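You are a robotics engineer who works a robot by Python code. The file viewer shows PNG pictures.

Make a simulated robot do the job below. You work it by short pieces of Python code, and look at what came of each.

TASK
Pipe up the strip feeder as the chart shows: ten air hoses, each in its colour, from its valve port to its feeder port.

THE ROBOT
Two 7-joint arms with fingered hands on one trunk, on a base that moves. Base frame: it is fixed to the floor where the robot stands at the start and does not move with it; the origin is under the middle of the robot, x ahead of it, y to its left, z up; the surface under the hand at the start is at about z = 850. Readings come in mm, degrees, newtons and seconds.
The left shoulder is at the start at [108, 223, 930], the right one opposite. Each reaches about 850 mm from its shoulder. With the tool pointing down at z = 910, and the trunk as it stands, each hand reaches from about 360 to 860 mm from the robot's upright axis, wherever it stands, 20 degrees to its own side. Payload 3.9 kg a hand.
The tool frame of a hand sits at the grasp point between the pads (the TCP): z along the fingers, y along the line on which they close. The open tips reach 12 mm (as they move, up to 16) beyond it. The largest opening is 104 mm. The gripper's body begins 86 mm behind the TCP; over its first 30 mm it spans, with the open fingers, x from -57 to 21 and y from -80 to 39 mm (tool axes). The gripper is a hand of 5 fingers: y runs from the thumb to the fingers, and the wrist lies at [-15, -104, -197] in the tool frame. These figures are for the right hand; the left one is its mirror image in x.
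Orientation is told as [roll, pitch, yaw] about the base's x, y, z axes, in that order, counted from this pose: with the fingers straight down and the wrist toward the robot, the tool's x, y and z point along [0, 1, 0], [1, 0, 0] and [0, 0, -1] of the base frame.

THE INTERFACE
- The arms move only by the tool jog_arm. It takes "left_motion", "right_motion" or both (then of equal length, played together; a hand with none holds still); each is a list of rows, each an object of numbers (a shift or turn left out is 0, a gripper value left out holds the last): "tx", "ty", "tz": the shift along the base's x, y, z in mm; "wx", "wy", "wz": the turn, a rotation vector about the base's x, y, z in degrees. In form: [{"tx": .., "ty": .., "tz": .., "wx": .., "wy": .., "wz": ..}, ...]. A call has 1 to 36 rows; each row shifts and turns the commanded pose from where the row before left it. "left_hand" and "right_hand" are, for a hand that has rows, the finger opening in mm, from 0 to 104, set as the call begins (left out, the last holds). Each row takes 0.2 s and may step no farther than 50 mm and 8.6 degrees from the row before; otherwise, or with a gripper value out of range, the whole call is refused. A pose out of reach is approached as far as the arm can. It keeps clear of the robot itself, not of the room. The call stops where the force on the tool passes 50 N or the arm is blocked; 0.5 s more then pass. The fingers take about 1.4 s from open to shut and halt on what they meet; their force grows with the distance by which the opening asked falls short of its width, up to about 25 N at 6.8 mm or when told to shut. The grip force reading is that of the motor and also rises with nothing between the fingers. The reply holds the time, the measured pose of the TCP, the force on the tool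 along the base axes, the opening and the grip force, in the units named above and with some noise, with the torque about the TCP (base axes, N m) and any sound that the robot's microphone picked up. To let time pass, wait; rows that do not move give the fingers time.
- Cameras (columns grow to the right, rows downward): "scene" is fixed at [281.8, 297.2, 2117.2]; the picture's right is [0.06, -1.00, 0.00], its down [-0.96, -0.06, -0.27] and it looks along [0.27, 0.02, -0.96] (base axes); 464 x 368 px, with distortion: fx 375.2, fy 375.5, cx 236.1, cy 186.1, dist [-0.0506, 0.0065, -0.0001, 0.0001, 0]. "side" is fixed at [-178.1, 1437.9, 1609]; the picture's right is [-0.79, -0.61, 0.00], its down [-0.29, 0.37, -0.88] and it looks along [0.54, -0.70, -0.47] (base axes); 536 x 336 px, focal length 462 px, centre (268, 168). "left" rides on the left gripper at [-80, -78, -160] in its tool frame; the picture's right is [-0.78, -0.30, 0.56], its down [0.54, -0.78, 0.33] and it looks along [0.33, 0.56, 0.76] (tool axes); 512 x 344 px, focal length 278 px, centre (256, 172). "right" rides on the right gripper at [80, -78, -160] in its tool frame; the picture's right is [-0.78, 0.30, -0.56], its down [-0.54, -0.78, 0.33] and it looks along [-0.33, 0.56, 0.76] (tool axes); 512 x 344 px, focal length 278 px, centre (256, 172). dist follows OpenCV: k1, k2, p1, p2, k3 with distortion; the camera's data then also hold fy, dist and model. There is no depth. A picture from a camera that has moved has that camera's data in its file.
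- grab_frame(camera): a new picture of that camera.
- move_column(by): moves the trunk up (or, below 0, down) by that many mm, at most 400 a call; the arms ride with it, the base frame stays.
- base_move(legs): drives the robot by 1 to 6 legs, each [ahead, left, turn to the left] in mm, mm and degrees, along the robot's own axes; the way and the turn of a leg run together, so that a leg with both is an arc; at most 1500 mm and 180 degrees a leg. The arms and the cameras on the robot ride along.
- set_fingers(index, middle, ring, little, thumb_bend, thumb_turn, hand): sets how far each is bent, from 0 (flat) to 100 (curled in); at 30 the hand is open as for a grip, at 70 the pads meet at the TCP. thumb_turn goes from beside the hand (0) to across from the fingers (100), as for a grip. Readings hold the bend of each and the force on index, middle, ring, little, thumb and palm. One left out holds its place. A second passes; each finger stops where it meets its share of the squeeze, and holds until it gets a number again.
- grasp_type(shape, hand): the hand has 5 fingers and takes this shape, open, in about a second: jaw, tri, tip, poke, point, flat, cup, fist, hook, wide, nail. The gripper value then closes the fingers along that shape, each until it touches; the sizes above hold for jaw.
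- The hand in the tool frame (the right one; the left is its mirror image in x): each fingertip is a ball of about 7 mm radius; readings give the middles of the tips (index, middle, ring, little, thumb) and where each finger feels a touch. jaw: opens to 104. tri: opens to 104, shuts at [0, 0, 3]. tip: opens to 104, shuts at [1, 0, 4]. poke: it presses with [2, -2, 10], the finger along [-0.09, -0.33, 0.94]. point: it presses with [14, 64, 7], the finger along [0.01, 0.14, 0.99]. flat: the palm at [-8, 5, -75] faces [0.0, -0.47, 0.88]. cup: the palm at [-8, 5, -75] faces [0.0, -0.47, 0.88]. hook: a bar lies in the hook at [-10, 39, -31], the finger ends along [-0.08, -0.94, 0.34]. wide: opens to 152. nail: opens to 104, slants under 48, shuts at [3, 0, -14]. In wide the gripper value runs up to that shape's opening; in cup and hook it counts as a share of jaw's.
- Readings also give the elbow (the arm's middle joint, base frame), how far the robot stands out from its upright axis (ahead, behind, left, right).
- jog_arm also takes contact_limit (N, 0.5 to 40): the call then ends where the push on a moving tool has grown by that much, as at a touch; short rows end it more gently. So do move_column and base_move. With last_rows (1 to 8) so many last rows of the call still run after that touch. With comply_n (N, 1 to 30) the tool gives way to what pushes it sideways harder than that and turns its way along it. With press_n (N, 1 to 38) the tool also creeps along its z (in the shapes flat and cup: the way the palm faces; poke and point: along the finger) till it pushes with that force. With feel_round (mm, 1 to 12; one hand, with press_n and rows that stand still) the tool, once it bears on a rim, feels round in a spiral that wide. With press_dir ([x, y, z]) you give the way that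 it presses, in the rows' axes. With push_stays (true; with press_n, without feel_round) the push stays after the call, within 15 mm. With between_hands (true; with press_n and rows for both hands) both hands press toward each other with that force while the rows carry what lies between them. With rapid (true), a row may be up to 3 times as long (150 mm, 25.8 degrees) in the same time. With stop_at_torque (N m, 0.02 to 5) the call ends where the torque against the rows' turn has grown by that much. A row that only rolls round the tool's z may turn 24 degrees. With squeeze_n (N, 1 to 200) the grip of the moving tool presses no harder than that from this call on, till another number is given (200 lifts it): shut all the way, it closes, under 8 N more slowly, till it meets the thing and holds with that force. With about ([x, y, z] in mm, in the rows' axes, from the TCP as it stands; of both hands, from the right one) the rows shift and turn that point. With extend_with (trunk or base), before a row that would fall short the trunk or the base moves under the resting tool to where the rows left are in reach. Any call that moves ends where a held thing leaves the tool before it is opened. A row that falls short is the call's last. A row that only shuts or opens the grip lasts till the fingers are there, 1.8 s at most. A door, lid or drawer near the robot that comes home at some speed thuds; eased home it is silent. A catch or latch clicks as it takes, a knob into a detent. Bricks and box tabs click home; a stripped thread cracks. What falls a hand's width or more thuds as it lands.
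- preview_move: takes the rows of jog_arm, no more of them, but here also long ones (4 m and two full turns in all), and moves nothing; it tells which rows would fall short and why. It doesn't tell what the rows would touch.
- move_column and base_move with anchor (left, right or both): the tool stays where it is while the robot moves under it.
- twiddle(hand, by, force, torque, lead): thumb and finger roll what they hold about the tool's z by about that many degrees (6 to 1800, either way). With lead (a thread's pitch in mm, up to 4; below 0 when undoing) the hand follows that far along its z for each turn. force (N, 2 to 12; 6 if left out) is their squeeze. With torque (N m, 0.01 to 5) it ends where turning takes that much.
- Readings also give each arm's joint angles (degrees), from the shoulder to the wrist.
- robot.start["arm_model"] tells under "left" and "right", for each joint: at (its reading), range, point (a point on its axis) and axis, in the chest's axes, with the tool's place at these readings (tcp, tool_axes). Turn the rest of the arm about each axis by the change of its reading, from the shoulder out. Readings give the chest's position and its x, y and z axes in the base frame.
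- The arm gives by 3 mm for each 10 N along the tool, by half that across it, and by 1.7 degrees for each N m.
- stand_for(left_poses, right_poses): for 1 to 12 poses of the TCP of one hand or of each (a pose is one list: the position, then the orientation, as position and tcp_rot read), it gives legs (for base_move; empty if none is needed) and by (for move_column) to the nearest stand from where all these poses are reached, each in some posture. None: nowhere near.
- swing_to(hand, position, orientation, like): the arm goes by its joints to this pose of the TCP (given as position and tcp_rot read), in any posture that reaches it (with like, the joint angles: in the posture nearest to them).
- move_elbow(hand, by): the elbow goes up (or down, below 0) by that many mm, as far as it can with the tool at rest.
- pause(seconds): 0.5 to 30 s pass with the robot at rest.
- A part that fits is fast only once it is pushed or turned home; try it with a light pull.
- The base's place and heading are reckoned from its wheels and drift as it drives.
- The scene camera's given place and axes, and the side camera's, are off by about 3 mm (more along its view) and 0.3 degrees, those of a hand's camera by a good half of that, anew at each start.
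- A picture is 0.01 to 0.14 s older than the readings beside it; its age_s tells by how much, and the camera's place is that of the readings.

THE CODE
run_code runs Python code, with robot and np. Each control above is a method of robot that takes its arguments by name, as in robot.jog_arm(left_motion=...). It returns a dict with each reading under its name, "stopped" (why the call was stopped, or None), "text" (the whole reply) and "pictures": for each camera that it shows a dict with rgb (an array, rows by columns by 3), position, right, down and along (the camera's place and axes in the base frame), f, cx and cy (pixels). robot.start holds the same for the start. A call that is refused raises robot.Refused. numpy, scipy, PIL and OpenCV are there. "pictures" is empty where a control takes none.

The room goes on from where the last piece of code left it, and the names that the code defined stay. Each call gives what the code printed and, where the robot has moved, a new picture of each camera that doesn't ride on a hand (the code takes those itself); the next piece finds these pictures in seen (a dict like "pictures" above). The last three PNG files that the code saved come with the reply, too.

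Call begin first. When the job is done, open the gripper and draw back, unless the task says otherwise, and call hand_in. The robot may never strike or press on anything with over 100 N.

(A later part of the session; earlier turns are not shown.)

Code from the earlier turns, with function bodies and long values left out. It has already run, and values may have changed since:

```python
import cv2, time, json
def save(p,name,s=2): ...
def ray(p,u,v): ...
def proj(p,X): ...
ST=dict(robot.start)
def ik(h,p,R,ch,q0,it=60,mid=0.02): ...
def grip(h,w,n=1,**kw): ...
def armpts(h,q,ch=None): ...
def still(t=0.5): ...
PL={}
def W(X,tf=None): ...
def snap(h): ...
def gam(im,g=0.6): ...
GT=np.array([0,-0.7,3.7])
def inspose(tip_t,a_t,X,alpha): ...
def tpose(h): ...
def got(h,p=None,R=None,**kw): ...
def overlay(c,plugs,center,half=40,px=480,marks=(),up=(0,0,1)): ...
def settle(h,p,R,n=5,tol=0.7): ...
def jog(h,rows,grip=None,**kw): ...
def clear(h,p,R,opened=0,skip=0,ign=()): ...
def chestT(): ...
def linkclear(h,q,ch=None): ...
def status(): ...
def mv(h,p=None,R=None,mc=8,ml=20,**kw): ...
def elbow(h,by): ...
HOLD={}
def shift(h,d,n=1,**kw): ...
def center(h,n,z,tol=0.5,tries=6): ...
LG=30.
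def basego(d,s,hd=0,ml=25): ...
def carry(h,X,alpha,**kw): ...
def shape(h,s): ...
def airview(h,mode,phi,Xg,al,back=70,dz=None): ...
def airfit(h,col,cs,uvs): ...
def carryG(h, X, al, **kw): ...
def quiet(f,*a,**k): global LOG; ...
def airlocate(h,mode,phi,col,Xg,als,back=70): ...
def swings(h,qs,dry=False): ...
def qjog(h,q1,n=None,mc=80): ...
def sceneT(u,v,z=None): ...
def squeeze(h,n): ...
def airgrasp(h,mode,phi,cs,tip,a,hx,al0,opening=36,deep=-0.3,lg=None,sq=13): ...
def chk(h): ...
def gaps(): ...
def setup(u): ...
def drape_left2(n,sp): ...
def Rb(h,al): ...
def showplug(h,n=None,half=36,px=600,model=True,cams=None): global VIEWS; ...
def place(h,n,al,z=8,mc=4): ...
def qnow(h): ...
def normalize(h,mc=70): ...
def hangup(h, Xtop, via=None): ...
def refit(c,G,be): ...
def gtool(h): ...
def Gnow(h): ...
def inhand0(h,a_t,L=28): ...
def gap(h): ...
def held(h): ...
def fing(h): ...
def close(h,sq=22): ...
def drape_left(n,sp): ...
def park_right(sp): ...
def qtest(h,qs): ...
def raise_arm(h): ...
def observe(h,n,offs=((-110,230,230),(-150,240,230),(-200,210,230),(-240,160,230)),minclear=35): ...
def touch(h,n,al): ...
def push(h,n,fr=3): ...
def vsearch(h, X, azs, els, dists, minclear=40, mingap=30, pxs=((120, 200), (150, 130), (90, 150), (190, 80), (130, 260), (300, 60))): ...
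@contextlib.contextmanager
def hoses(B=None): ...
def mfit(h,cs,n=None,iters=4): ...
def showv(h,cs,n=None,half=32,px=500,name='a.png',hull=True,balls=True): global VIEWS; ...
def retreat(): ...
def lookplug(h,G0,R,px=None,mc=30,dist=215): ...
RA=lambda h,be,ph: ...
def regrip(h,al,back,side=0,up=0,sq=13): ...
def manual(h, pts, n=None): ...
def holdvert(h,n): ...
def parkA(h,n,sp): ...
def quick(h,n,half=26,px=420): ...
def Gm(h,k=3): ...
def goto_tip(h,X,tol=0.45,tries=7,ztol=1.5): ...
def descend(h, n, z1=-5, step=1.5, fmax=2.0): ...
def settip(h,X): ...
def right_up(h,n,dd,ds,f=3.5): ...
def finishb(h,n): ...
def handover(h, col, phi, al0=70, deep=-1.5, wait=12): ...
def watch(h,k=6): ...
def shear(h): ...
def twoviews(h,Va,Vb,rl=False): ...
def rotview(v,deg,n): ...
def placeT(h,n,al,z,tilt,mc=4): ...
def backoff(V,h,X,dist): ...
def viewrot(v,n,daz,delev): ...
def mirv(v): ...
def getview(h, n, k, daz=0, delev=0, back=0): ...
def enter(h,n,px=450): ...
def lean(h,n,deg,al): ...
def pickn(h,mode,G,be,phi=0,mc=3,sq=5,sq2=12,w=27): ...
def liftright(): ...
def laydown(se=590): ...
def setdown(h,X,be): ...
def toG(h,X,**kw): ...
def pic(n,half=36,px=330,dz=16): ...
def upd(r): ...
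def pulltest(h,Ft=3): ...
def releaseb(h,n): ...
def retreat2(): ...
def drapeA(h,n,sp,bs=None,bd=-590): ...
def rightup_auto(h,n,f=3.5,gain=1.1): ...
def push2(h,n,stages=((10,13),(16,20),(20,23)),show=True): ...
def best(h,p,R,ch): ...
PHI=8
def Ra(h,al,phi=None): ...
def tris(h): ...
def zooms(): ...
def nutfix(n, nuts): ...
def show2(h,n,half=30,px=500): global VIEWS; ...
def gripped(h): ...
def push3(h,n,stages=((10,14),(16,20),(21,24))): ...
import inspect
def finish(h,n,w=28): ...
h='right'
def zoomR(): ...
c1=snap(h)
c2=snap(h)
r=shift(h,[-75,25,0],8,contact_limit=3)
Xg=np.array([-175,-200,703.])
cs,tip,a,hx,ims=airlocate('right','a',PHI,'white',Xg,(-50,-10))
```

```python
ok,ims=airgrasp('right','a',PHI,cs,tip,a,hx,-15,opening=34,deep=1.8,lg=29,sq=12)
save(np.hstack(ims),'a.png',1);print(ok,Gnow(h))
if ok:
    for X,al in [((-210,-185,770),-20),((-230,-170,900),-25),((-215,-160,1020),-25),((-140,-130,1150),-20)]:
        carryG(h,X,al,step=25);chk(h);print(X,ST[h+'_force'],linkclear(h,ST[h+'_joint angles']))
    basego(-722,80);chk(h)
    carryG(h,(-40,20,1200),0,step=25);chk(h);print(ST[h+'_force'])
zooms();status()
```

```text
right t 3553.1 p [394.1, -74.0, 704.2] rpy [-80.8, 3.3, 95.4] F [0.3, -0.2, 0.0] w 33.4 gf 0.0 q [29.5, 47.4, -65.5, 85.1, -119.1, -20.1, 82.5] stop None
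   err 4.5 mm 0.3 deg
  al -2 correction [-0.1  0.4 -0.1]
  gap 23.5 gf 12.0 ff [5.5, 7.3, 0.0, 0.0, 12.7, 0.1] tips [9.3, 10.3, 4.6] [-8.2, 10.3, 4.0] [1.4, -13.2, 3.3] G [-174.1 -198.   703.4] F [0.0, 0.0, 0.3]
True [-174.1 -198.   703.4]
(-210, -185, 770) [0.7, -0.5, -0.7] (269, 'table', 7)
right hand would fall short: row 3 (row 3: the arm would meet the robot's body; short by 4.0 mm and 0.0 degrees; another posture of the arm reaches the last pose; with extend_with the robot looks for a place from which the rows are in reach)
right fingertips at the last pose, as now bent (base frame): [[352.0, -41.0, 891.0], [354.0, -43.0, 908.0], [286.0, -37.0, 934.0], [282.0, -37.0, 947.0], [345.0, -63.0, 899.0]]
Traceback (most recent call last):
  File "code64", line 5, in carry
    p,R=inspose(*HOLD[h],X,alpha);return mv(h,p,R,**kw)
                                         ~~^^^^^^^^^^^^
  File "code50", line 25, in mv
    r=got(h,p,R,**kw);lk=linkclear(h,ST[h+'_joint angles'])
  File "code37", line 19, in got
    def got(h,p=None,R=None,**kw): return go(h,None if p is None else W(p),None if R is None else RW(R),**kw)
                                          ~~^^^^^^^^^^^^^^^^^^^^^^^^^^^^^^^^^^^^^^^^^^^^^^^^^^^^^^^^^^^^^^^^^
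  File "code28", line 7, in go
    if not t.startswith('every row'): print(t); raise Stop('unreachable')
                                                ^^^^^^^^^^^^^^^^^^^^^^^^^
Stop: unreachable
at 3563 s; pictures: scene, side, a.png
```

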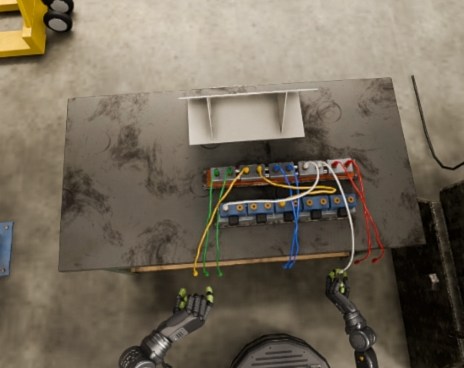

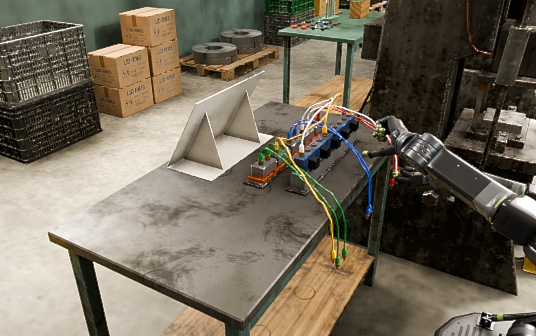

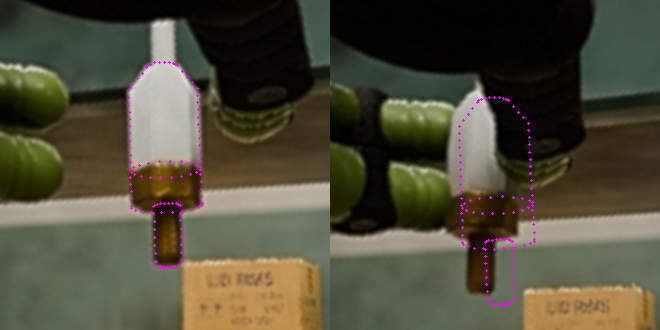

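```python
status();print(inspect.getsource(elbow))
elbow(h,50);status();chk(h)
```

```text
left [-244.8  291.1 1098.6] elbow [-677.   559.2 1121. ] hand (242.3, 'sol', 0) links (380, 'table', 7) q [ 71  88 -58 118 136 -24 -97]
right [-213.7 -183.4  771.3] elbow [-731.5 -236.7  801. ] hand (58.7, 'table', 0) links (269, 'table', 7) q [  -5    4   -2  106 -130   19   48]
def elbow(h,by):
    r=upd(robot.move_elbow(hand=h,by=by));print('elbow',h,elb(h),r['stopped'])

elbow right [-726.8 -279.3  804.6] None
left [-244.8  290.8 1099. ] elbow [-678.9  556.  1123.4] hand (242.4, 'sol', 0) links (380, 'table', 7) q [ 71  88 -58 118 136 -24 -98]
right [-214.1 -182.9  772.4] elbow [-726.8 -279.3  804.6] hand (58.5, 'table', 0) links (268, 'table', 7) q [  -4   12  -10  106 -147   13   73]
at 3564 s; pictures: scene, side
```

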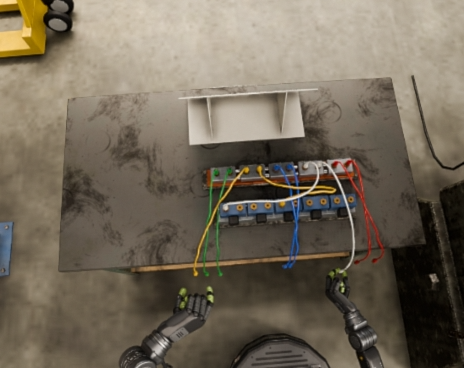

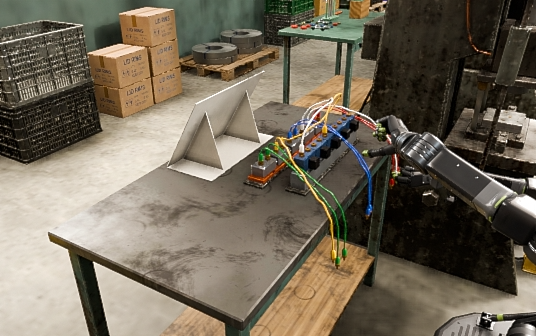

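```python
q0=qnow(h);ch=chestT()
pT,RT=inspose(*HOLD[h],np.array([-225,-170,770.])-[0,0,LG],-45)
qT,e,m=ik(h,pT,RT,ch,np.array([5,25,-25,100,-85,-40,15.]),it=40,mid=0);print(np.round(qT),e)
for t in np.linspace(0,1,9):
    q=q0+(qT-q0)*t;X,Rq,sh,el,wr=armpts(h,q,ch);print(np.round(q),X,'tilt %.0f'%np.degrees(np.arccos(-(Rq@HOLD[h][1])[2])),clear(h,X,Rq),linkclear(h,q,ch),el)
```

```text
[  3.  10. -30. 103. -65. -42. -12.] 0.039193167054206286
[  -4.   12.  -10.  106. -147.   13.   73.] [-214.1 -183.9  773. ] tilt 0 (58.3, 'table', 0) (268, 'table', 7) [-727.7 -279.6  804.5]
[  -3.   12.  -12.  106. -137.    6.   62.] [-210.1 -165.1  798.7] tilt 7 (48.5, 'table', 0) (266, 'table', 7) [-723.5 -277.5  803.8]
[  -2.   12.  -15.  105. -127.   -1.   51.] [-208.1 -155.8  820. ] tilt 13 (46.3, 'table', 0) (265, 'table', 7) [-719.3 -275.4  803.1]
[  -1.   11.  -17.  105. -117.   -8.   41.] [-207.4 -154.1  834.2] tilt 17 (45.1, 'table', 0) (265, 'table', 7) [-715.1 -273.3  802.6]
[  -0.   11.  -20.  104. -106.  -15.   30.] [-207.5 -157.4  839.5] tilt 18 (44.4, 'table', 0) (265, 'table', 7) [-710.9 -271.2  802. ]
[  0.  11. -23. 104. -96. -21.  20.] [-208.8 -162.9  835. ] tilt 18 (44.7, 'table', 0) (265, 'table', 7) [-706.8 -269.1  801.6]
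[  1.  11. -25. 104. -86. -28.   9.] [-211.7 -167.6  821.2] tilt 14 (46.6, 'table', 0) (266, 'table', 7) [-702.7 -267.1  801.2]
[  2.  11. -28. 103. -75. -35.  -1.] [-217.3 -169.3  799.4] tilt 8 (51.3, 'table', 0) (268, 'table', 7) [-698.6 -265.   800.9]
[  3.  10. -30. 103. -65. -42. -12.] [-226.6 -166.4  771.5] tilt 0 (66.1, 'table', 0) (270, 'table', 7) [-694.6 -263.   800.7]
at 3564 s; pictures: none, as the robot has not moved
```

```python
qjog(h,qT,n=24,mc=30);chk(h);status()
```

```text
qjog [  3.  10. -30. 103. -65. -42. -12.] -> [  4.  12. -32. 103. -65. -43. -10.]
left [-244.5  291.  1098.7] elbow [-678.2  558.4 1128.8] hand (242.1, 'sol', 0) links (379, 'table', 7) q [ 71  88 -58 118 136 -24 -97]
right [-224.5 -165.7  768.6] elbow [-688.1 -269.2  799.3] hand (65.4, 'table', 0) links (269, 'table', 7) q [  4  12 -32 103 -65 -43 -10]
at 3571 s; pictures: scene, side
```

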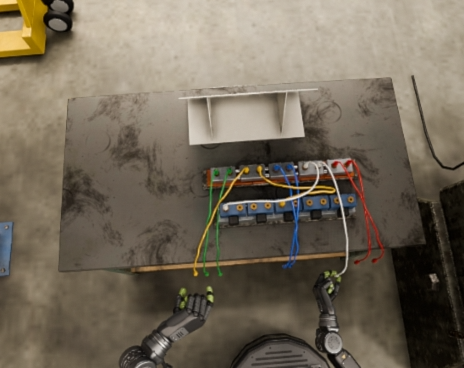

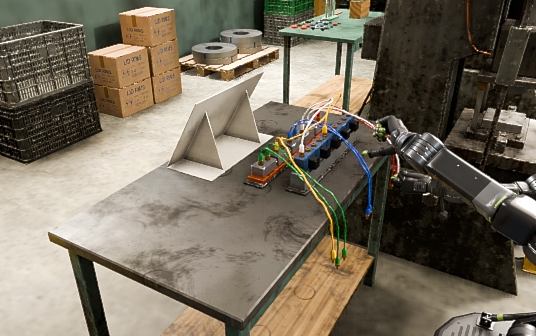

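```python
for X,al in [((-225,-160,900),-35),((-215,-160,1020),-28),((-140,-130,1150),-20)]:
    carryG(h,X,al,step=25);chk(h);print(X,ST[h+'_force'],linkclear(h,ST[h+'_joint angles']))
basego(-722,80);chk(h)
carryG(h,(-40,20,1200),0,step=25);chk(h);print(ST[h+'_force'])
zooms();status()
```

```text
(-225, -160, 900) [0.0, -0.2, -0.3] (210, 'guard', 0)
(-215, -160, 1020) [0.1, 0.2, -0.4] (157, 'guard', 0)
(-140, -130, 1150) [-0.1, 0.1, 0.3] (180, 'guard', 0)
base [-718.6   72.5    0.4] up 168.0
[0.0, 0.6, -0.6]
left [-226.5  360.8 1097.7] elbow [-659.8  629.7 1126.4] hand (244.6, 'table', 5) links (368, 'table', 7) q [ 71  88 -58 118 136 -24 -98]
right [ -44.2   22.  1202. ] elbow [-384.  -227.9 1021.6] hand (189.4, 'plug6', 0) links (226, 'table', 0) q [ 72  17 -30  93  45 -57 -76]
at 3580 s; pictures: scene, side, z.png
```

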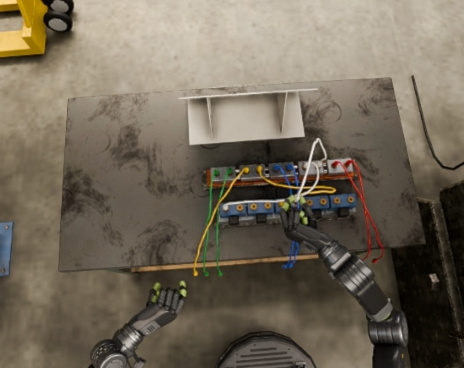

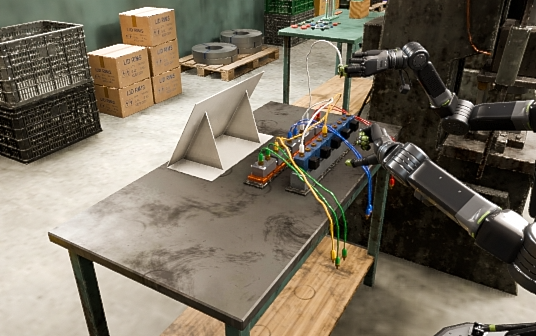

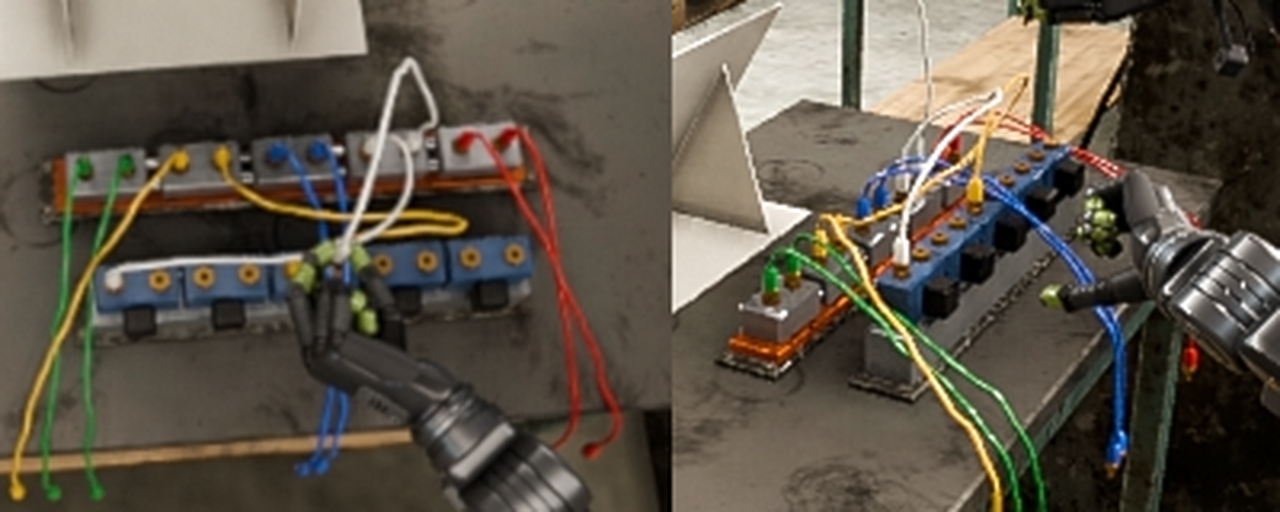

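```python
n='9'
for X in [(-50,150,1160),(-55,154,1060),(12,150,1040)]:
    carryG(h,X,0,step=20);chk(h);print(X,ST[h+'_force'])
carry(h,PL[n]+[0,0,12],0,step=12,mc=3);chk(h)
zooms()
PXS=((120,200),(150,130),(90,150),(190,80),(130,260),(300,60),(60,220))
with hoses(): Vv=vsearch('left',PL[n]+[0,0,10],(44,38,50),(7,10,4),(250,280,310),minclear=28,pxs=PXS)
with hoses(): mv('left',*Vv,step=25)
show2(h,n)
```

```text
(-50, 150, 1160) [0.4, -0.3, -0.2]
(-55, 154, 1060) [-0.7, -0.5, -0.5]
(12, 150, 1040) [0.1, -0.2, -0.7]
view left 250 44 7 (190, 80) 90 tcp [   8.9  274.6 1028. ] (28.3, 'h1', 5) 51 (121, 'h2', 7) [ 78.  43. -67.  75. 104. -20. -84.]
  tip [ 0.6 -3.2 12. ] G [ 0.6 -2.4 42.5] F [0.7, 0.7, -0.9] ([[7.7, 10.8, 4.4], [-8.1, 10.1, 3.4], [1.1, -12.0, 3.3]], [4.7, 6.4, 11.2])
at 3590 s; pictures: scene, side, z.png, a.png
```

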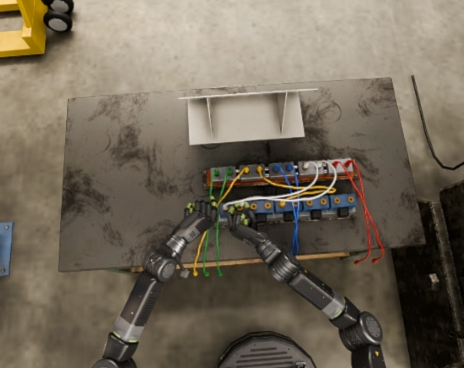

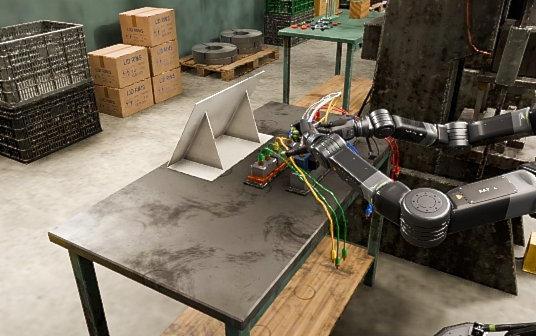

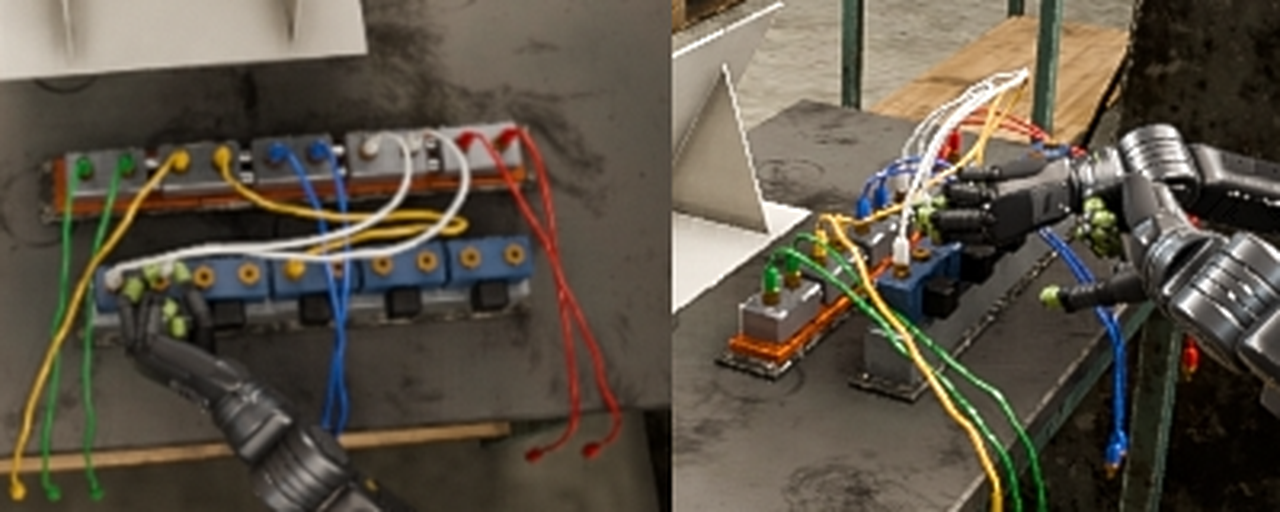

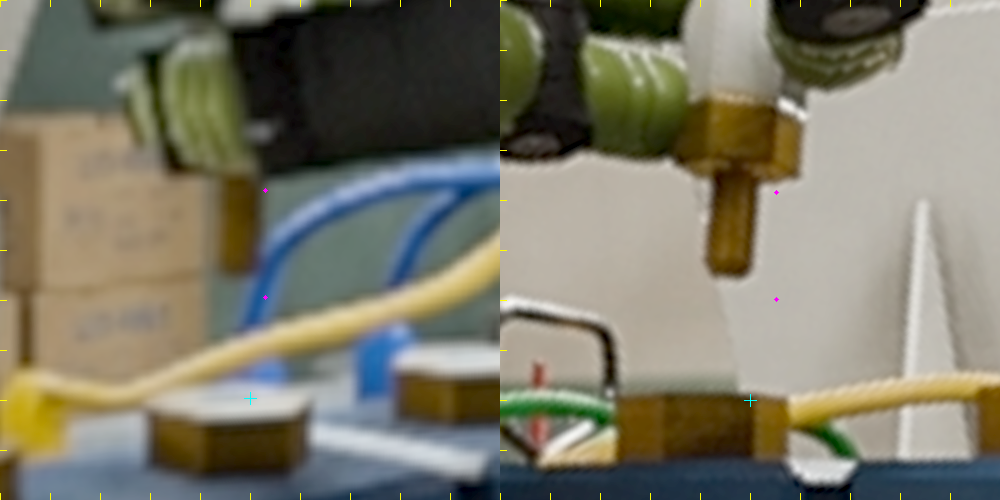

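```python
nutfix(n,[(229,406),(702,394)]);manual(h,[(0,240,274),(None,243,180),(0,728,276),(13,735,170),(None,742,100)],n)
place(h,n,0,z=5,mc=1);show2(h,n)
```

```text
tip [ 1.4 -3.  14.8] tilt d -1.1 s 4.1 | phi 7.0 L 27.6 off [ 0.  -2.6  1.4] res [-0.4, 2.5, -0.1, 0.4, -1.9, 0.3, -1.0, -0.2]
  centred [-0.4 -0.4  5.7] 0
  tip [-0.7 -0.3  5.8] G [-2.1  2.3 33.5] F [0.0, 0.2, 0.0] ([[7.7, 10.8, 4.4], [-8.1, 10.1, 3.4], [1.1, -12.0, 3.3]], [4.7, 6.5, 11.2])
at 3592 s; pictures: scene, side, a.png
```

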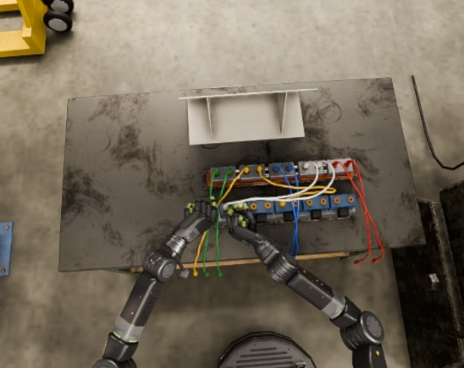

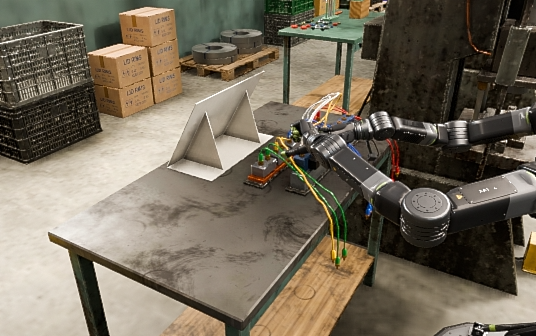

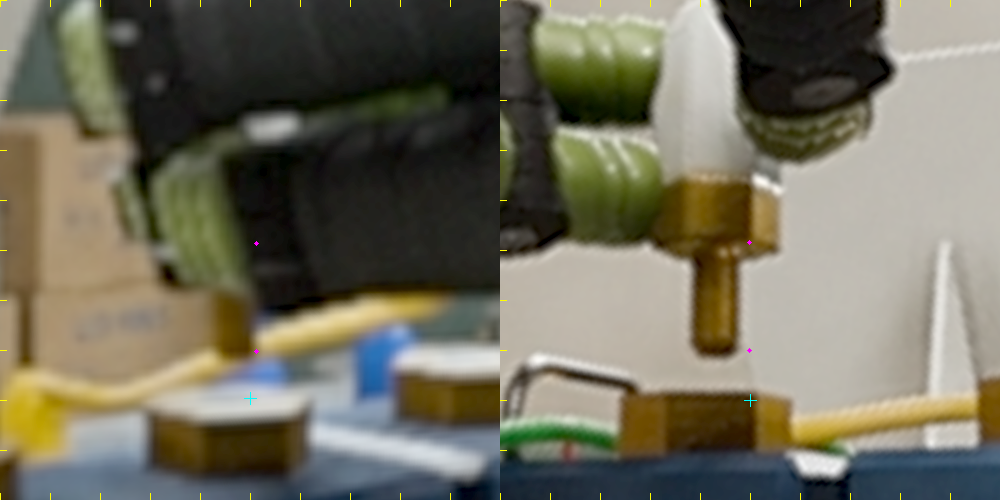

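```python
nutfix(n,[(229,406),(706,394)]);manual(h,[(0,234,357),(0,716,354),(13,716,250),(None,716,180)],n)
center(h,n,4.5,tol=0.5,tries=3);show2(h,n)
```

```text
tip [ 0.6 -1.2  5.1] tilt d -0.3 s -0.8 | phi 6.7 L 28.4 off [-0.1 -3.2  2.8] res [-0.3, 1.8, 0.4, -1.1, 0.0, -1.2, -0.2]
  centred [-0.5  0.1  3.5] 2
  tip [-0.3 -0.2  3.6] G [-3.   3.3 32. ] F [0.9, -0.2, 0.3] ([[7.7, 10.8, 4.4], [-8.1, 10.1, 3.4], [1.1, -12.0, 3.3]], [4.8, 6.6, 11.2])
at 3594 s; pictures: scene, side, a.png
```

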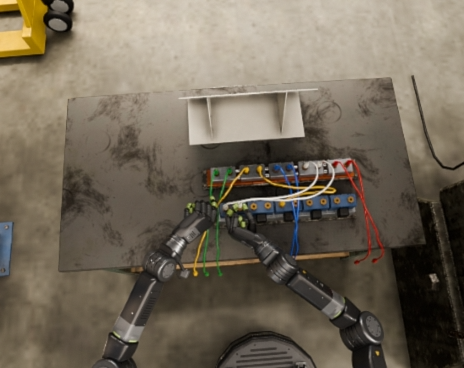

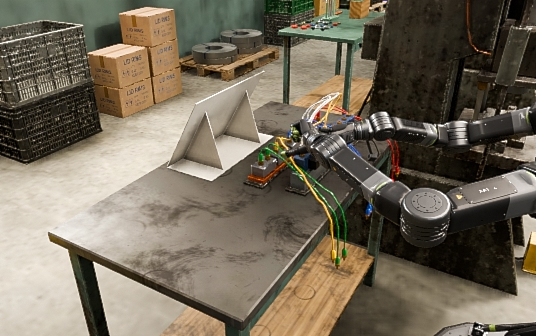

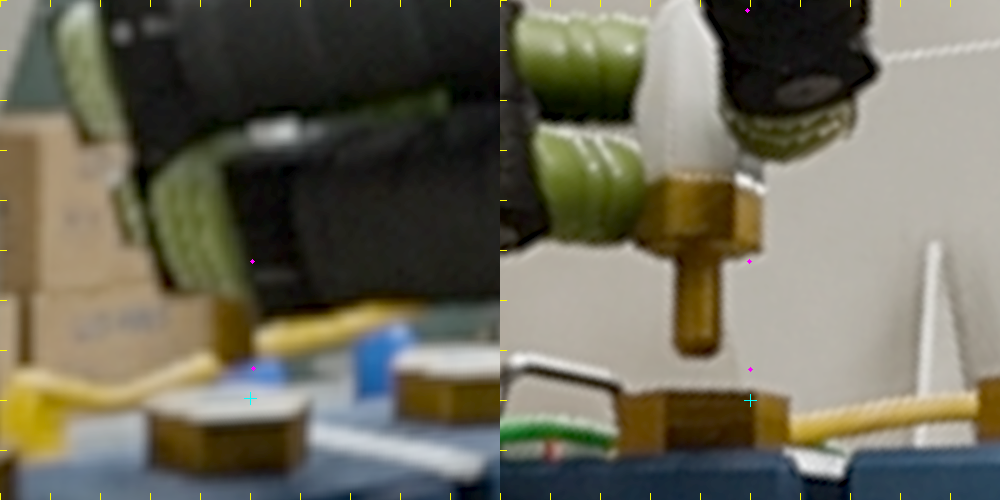

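```python
settip(h,PL[n]+[-1.1,0.2,4.3])
shift(h,[1.0,-0.2,-2],2,contact_limit=2.5)
r=shift(h,[0,0,-9],9,contact_limit=2.5);print(r['stopped']);show2(h,n)
```

```text
stopped in row 9 (right hand): the force on the tool changed by as much as was asked; the commanded pose now lies on the row's line, as far along as the tool got
  tip [-1.2  0.5 -3.1] G [-3.3  3.5 24.8] F [0.2, -0.2, -0.7] ([[7.7, 10.8, 4.4], [-8.1, 10.1, 3.4], [0.7, -12.3, 2.8]], [4.6, 6.7, 11.6])
at 3597 s; pictures: scene, side, a.png
```

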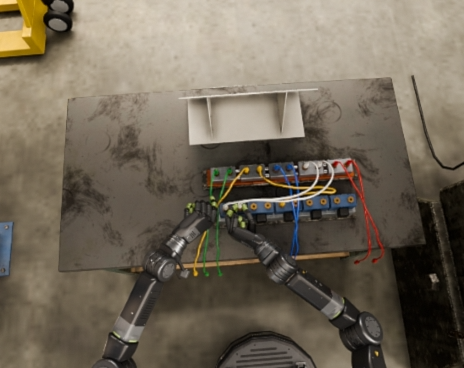

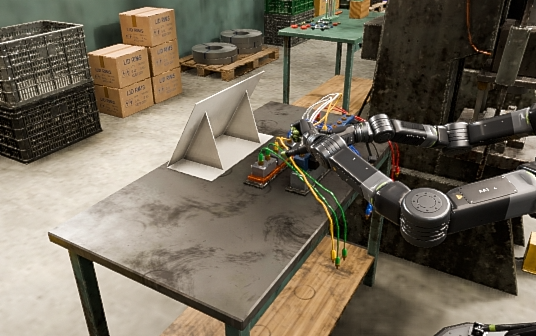

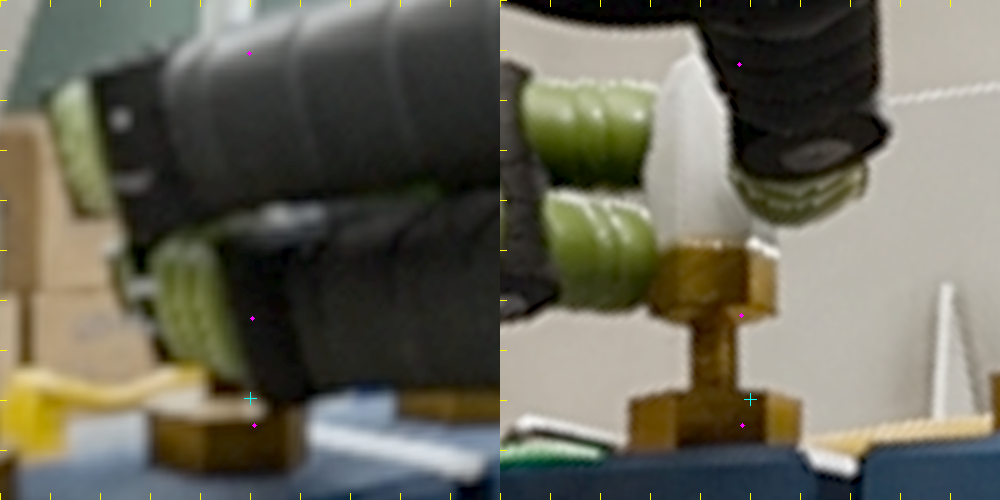

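```python
settip(h,PL[n]+[0,0,-4]);ok=push3(h,n);print(ok)
if ok: print(finish(h,n,w=26))
```

```text
press 10 [ 0.5  1.7 -7.2] [0.8, 0.2, 7.6] ([[8.2, 11.2, 4.3], [-8.1, 10.1, 3.4], [-0.4, -11.9, 2.9]], [5.9, 8.0, 14.2])
  press 16 [ -0.4   1.5 -11.2] [0.3, -1.8, 15.2] ([[6.4, 10.0, 4.3], [-9.5, 10.5, 3.7], [-2.9, -12.6, 2.7]], [8.1, 10.6, 20.7])
  press 21 [ -0.5   2.7 -14.1] [1.6, 0.5, 19.3] ([[6.9, 9.3, 3.2], [-6.4, 9.1, 3.4], [-4.3, -13.4, 2.5]], [10.0, 14.8, 25.2])
   []
  tip [ -0.5   2.7 -14.1] G [-4.6  4.8 17.1] F [1.3, 0.2, 18.9] ([[6.9, 9.3, 3.2], [-6.4, 9.1, 3.4], [-4.3, -13.4, 2.5]], [10.0, 14.6, 25.3])
False
at 3604 s; pictures: scene, side, a.png
```

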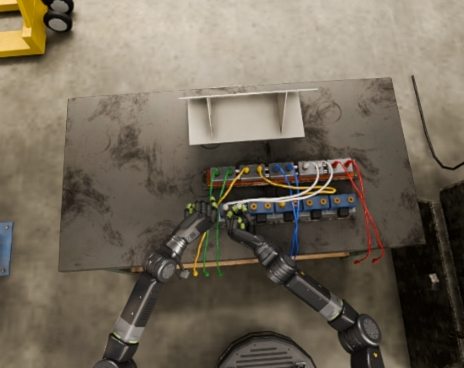

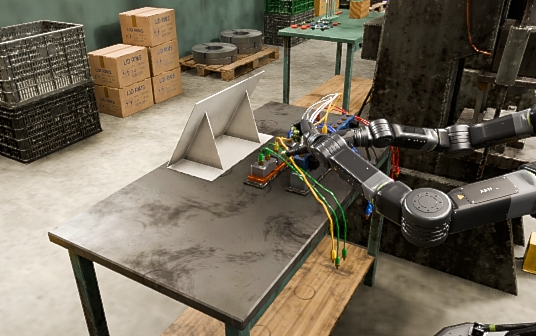

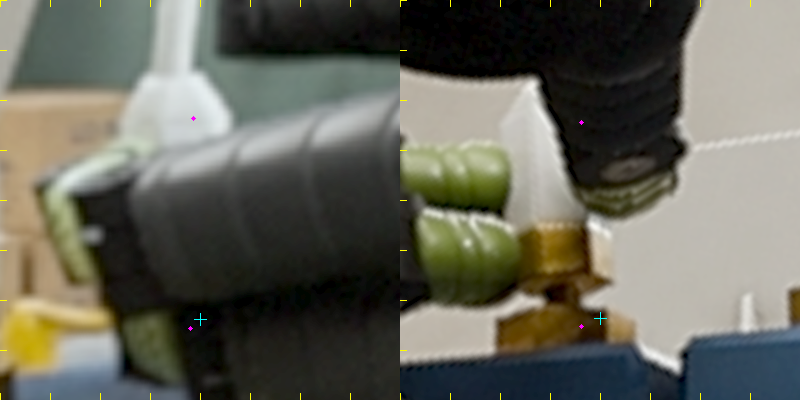

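```python
print({k:v for k,v in ST.items() if k.startswith('right') and ('touch' in k or 'force' in k or 'torque' in k)})
for i in range(6):
    jog(h,[dict(tz=1.5)]+[{}]*2)
    if ST[h+'_force'][2]<4: break
show2(h,n,half=36)
```

```text
{'right_force': [1.3, 0.2, 18.9], 'right_torque': [0.11, 0.0, 0.02], 'right_gripper_force': 23.7, 'right_finger forces': [10.0, 14.6, 0.1, 0.1, 25.3, 0.1], 'right_mean force': [1.34, -0.22, 19.19], 'right_touch': [[6.7, 5.3, 3.2], [-5.5, 6.1, 3.2], None, None, [-3.8, -9.1, 3.4]]}
  tip [ -0.6   2.4 -13.4] G [-4.2  4.2 16.8] F [0.7, 1.0, 9.1] ([[6.9, 9.3, 3.2], [-6.4, 9.1, 3.4], [-2.4, -14.0, 3.4]], [11.1, 14.3, 23.9])
at 3609 s; pictures: scene, side, a.png
```

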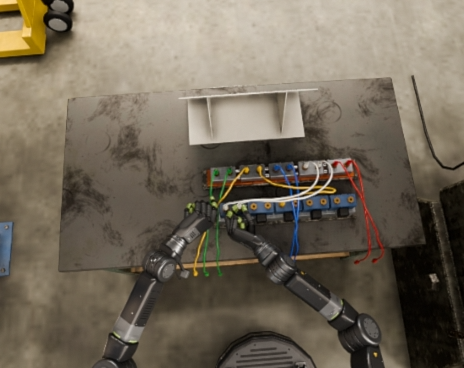

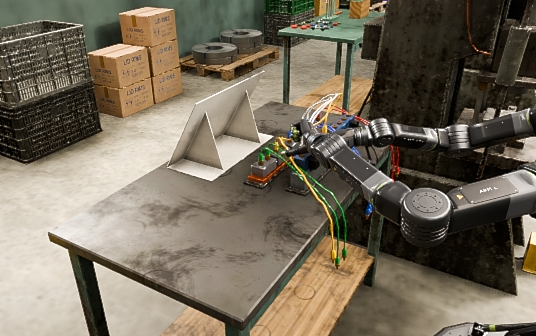

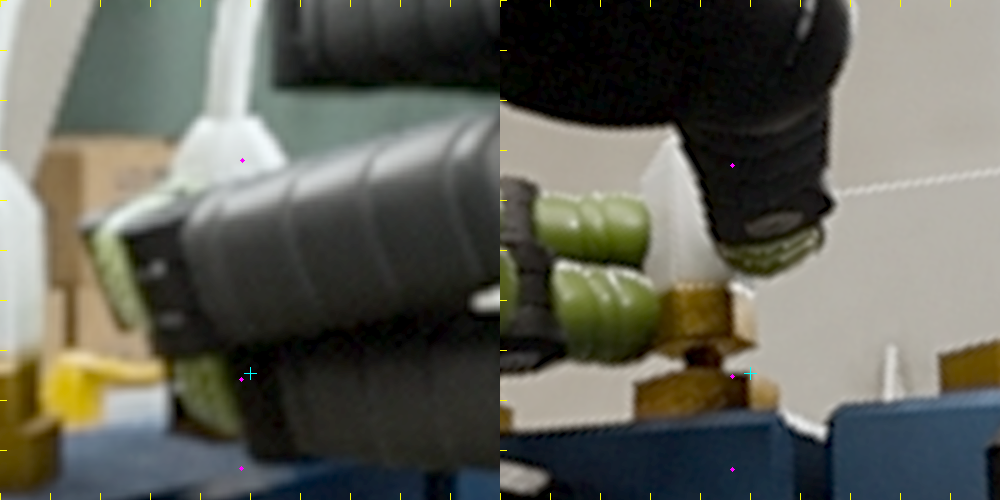

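```python
for i in range(8):
    jog(h,[dict(tz=1.5)]+[{}]*2)
    if ST[h+'_force'][2]<2.5: break
print(ST[h+'_force'],Gnow(h)-PL[n])
grip(h,27,3);still(1)
R=Ra(h,0);G1=PL[n]+[0.5,0.5,23];got(h,G1-R@GT,R,step=4,ang=2);settle(h,G1-R@GT,R,n=3,tol=0.7)
show2(h,n,half=36)
```

```text
[-1.5, 1.4, 0.9] [-3.8  4.8 16.6]
  tip [ 3.2 -1.1 -5.9] G [ 0.6  0.7 23.5] F [0.4, 0.0, -0.3] ([[8.3, 20.8, 4.7], [-8.5, 20.6, 3.7], [0.0, -21.3, 2.7]], [0.0, 0.0, 0.1])
at 3617 s; pictures: scene, side, a.png
```

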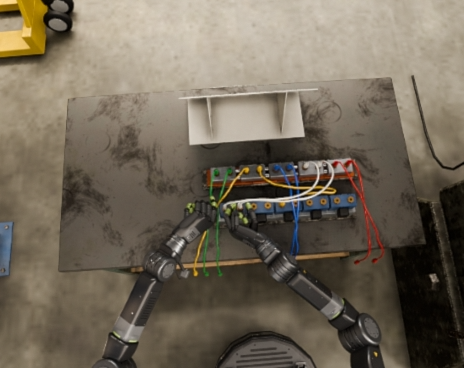

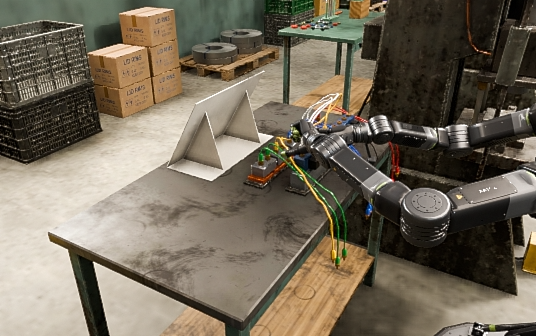

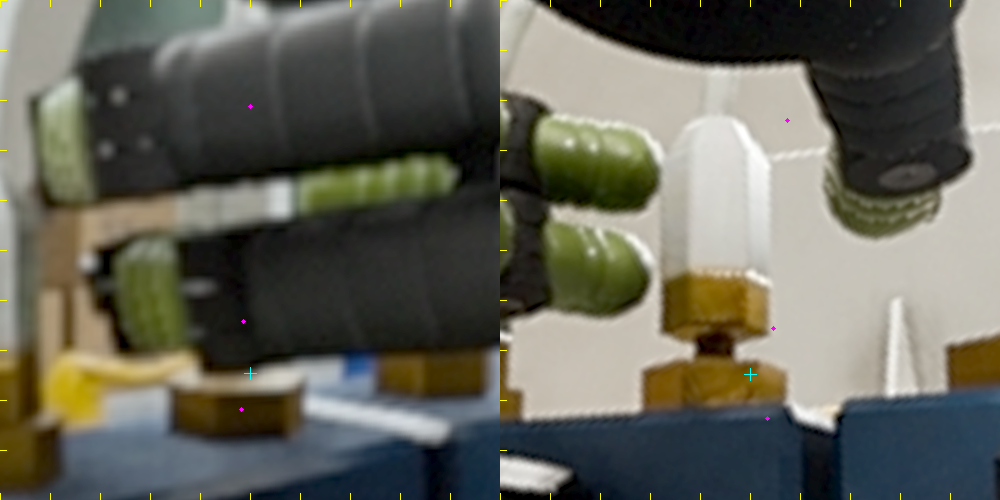

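```python
G1=PL[n]+[-1.2,4.0,20.8];got(h,G1-R@GT,R,step=3,ang=2);settle(h,G1-R@GT,R,n=4,tol=0.6)
quiet(close,h,12);squeeze(h,12);fing(h)
p_,R_=tpose(h);HOLD[h]=(R_.T@(PL[n]+[0,0,-9.7]-p_),R_.T@np.array([0,0,-1.]))
ok=push3(h,n,stages=((10,16),(16,22),(21,24)));print(ok)
```

```text
gap 24.1 gf 12.0 ff [5.2, 4.9, 0.0, 0.1, 10.8, 0.1] tips [8.6, 11.8, 3.8] [-9.5, 12.2, 4.4] [-0.7, -12.1, 2.9] G [ -1.8 158.7 992.3] F [0.4, -0.9, 0.1]
  press 10 [  1.3   0.5 -12. ] [0.5, -1.3, 10.4] ([[7.6, 11.2, 2.7], [-10.1, 11.5, 3.0], [-1.8, -11.7, 2.8]], [6.3, 8.0, 15.5])
  press 16 [  0.2   1.4 -12.1] [0.1, -1.1, 15.4] ([[9.1, 9.9, 2.7], [-10.1, 11.5, 3.0], [-1.8, -11.7, 2.8]], [10.8, 9.8, 22.1])
  press 21 [  0.2   0.8 -19.4] [1.3, -1.7, 17.7] ([[8.2, 10.8, 4.1], [-10.9, 11.1, 3.2], [-3.8, -12.6, 2.4]], [10.8, 10.2, 22.3])
   ['heard: snap']
  tip [  0.1   0.9 -19.6] G [-2.6  4.2 13.4] F [1.9, -0.5, 17.0] ([[8.3, 9.7, 4.1], [-10.9, 11.1, 3.2], [-3.8, -12.6, 2.4]], [10.6, 10.2, 22.4])
True
at 3630 s; pictures: scene, side, a.png
```

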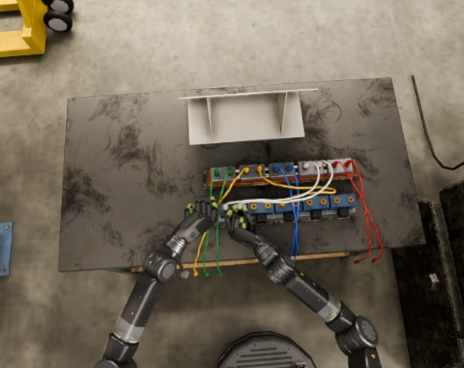

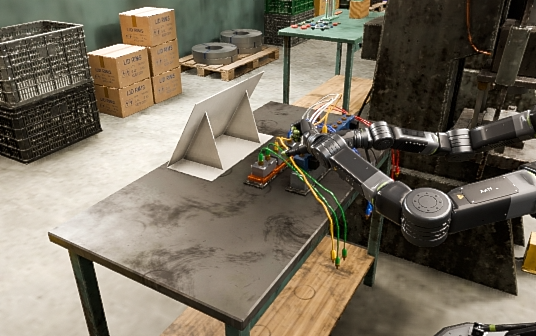

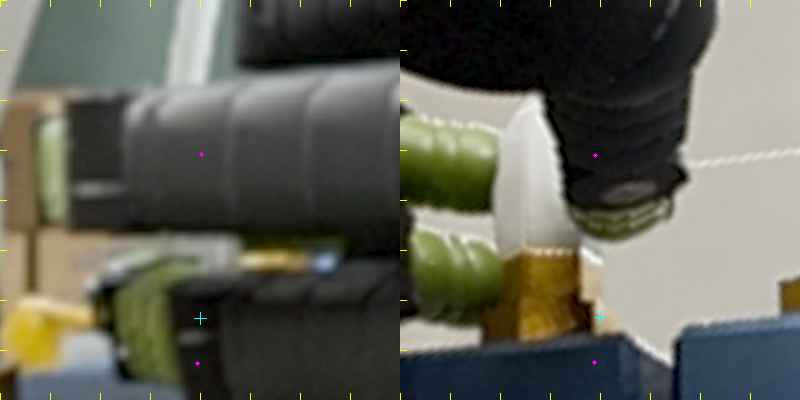

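```python
print(finish(h,n,w=26))
```

```text
pull F -4.6 dz -0.1
  open F [-1.9, -0.6, 1.0] [0.0, 2.0, 0.0]
   None [0.0, -0.4, 0.5]
   None [0.4, -0.3, 0.1]
True
at 3645 s; pictures: scene, side, a.png, z.png
```

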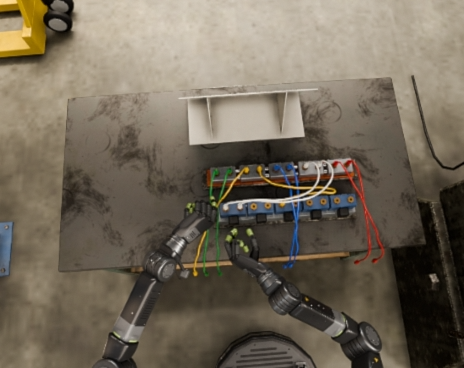

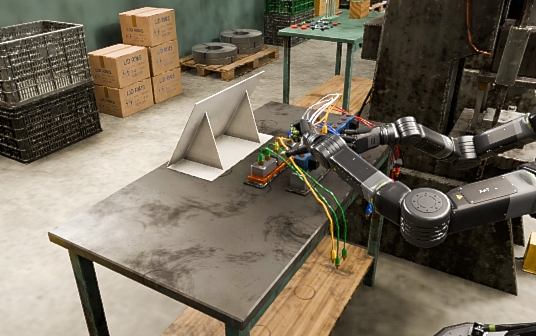

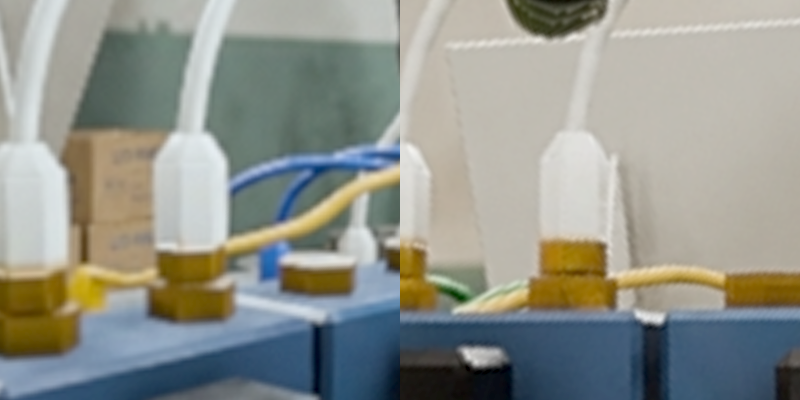

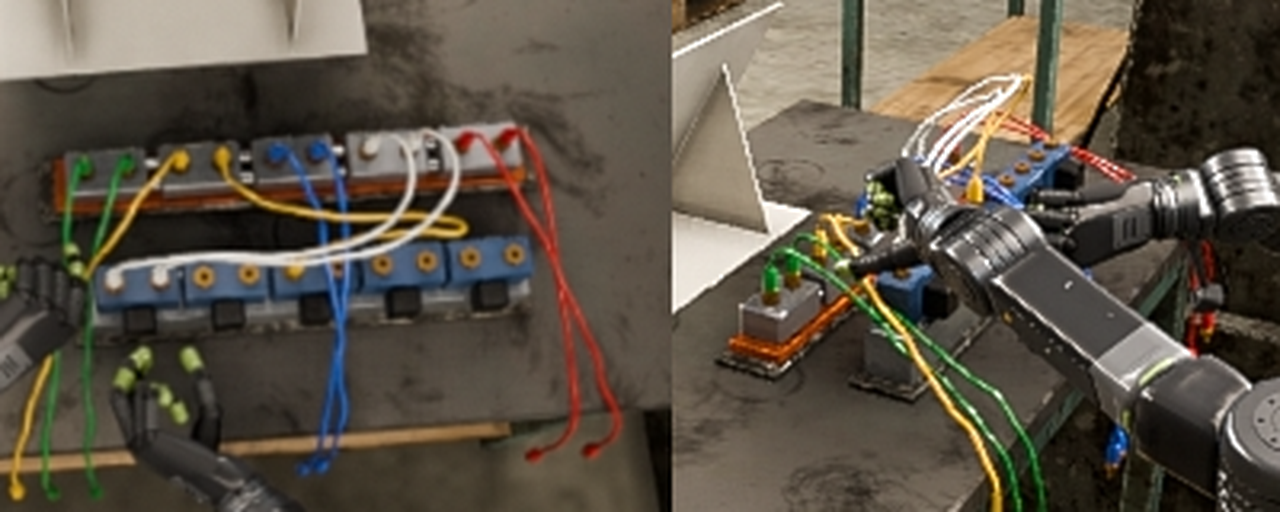

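```python
mv('left',[-70,330,1060],step=30);mv('left',[-230,360,1100],step=30)
mv('right',[-200,80,1050],step=30);mv('right',[-260,-60,1100],Ra('right',-20,30),step=30)
shape('left','tri');grip('left',34)
mv('left',[-275,220,1050],Ra('left',0,45),step=30)
status()
basego(-730,-10)
mv('left',[-285,0,850],Ra('left',10,20),step=30)
status()
```

```text
left [-275.4  219.2 1050.2] elbow [-528.1  587.4 1125.5] hand (226.2, 'table', 0) links (391, 'table', 7) q [ 91  64 -70 132  78 -53 -31]
right [-258.2  -61.3 1100.2] elbow [-432.8 -285.3  970.7] hand (233.2, 'sol', 0) links (221, 'guard', 0) q [  59   27  -26  140   35 -103  -33]
base [-730.8   -2.     0.3] up 171.0
left [-286.1   -0.1  847.4] elbow [-495.9  371.7  923.8] hand (126.8, 'table', 0) links (288, 'table', 0) q [ 50  31 -87 125 -23 -65   0]
right [-270.5 -145.  1100.1] elbow [-444.1 -367.4  970.5] hand (243.4, 'sol', 0) links (137, 'guard', 0) q [  59   27  -26  140   35 -103  -33]
at 3661 s; pictures: scene, side
```

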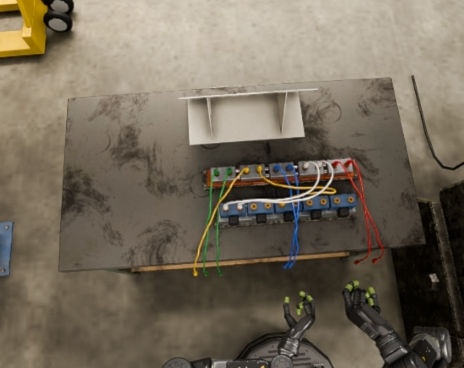

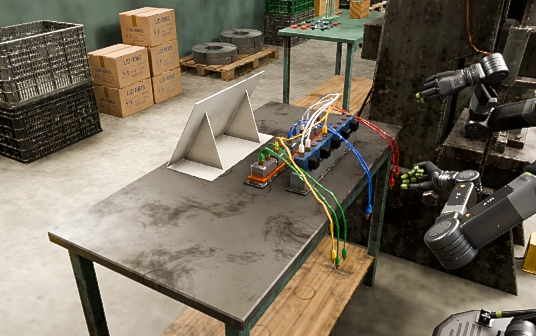

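```python
h='left';Xg=np.array([-175,-15,700.]);cs=[]
for al in (5,48):
    airview(h,'a',PHI,Xg,al,back=75);still(2);cs.append(snap(h))
VW=[overlay(c,[],W(Xg),half=50,px=500) for c in cs]
ims=[gam(v['ov'],0.75).copy() for v in VW]
for im in ims:
    for t in range(0,500,50): cv2.line(im,(t,0),(t,6),(255,255,0),1);cv2.line(im,(0,t),(6,t),(255,255,0),1)
save(np.hstack(ims),'a.png',1);status()
```

```text
left [-226.   -73.   731.1] elbow [-525.3  129.   863.5] hand (69.4, 'apron', 0) links (252, 'table', 7) q [ 38 -12 -84  57 -52 -83  18]
right [-270.7 -145.6 1100.4] elbow [-443.4 -366.4  969.2] hand (243.7, 'sol', 0) links (138, 'guard', 0) q [  59   27  -26  140   35 -103  -32]
at 3668 s; pictures: scene, side, a.png
```

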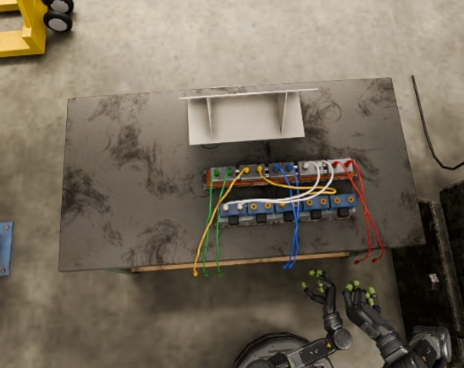

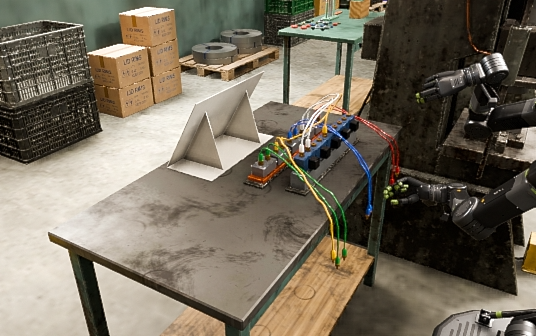

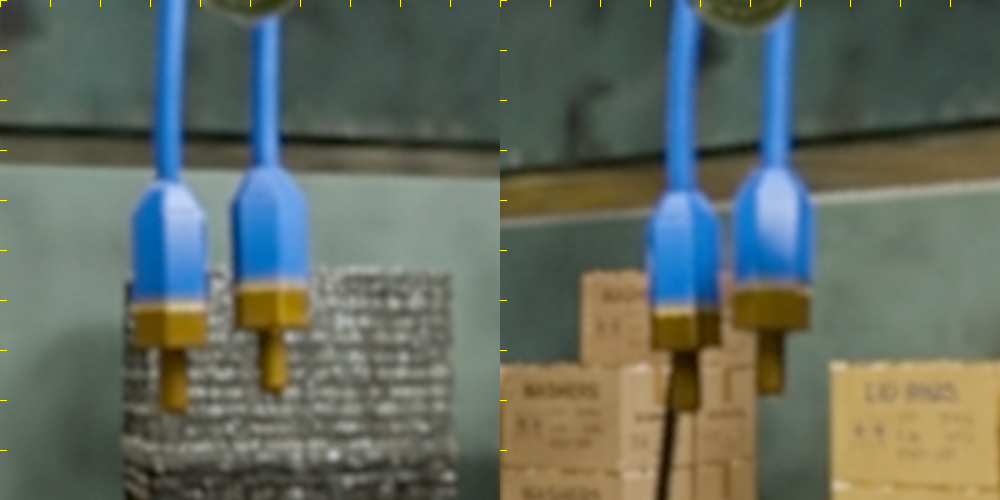

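```python
def touv(k,u,v):
    o,d=ray(VW[k],u,v);return proj(cs[k],o+d*200)[0]
resF=airfit(h,'blue',cs,[touv(0,270,240),touv(1,273,240)])
resE=airfit(h,'blue',cs,[touv(0,170,256),touv(1,184,262)])
save(np.hstack(resF[3]+resE[3]),'a.png',1)
```

```text
air G [-173.7  -19.5  702. ] axis [-0.08, -0.02, -1.0] tri [0.2, 0.2] hex 32 (2.9)
  air G [-174.6    1.2  698.3] axis [-0.03, -0.04, -1.0] tri [0.1, 0.1] hex 12 (2.8)
at 3668 s; pictures: a.png
```

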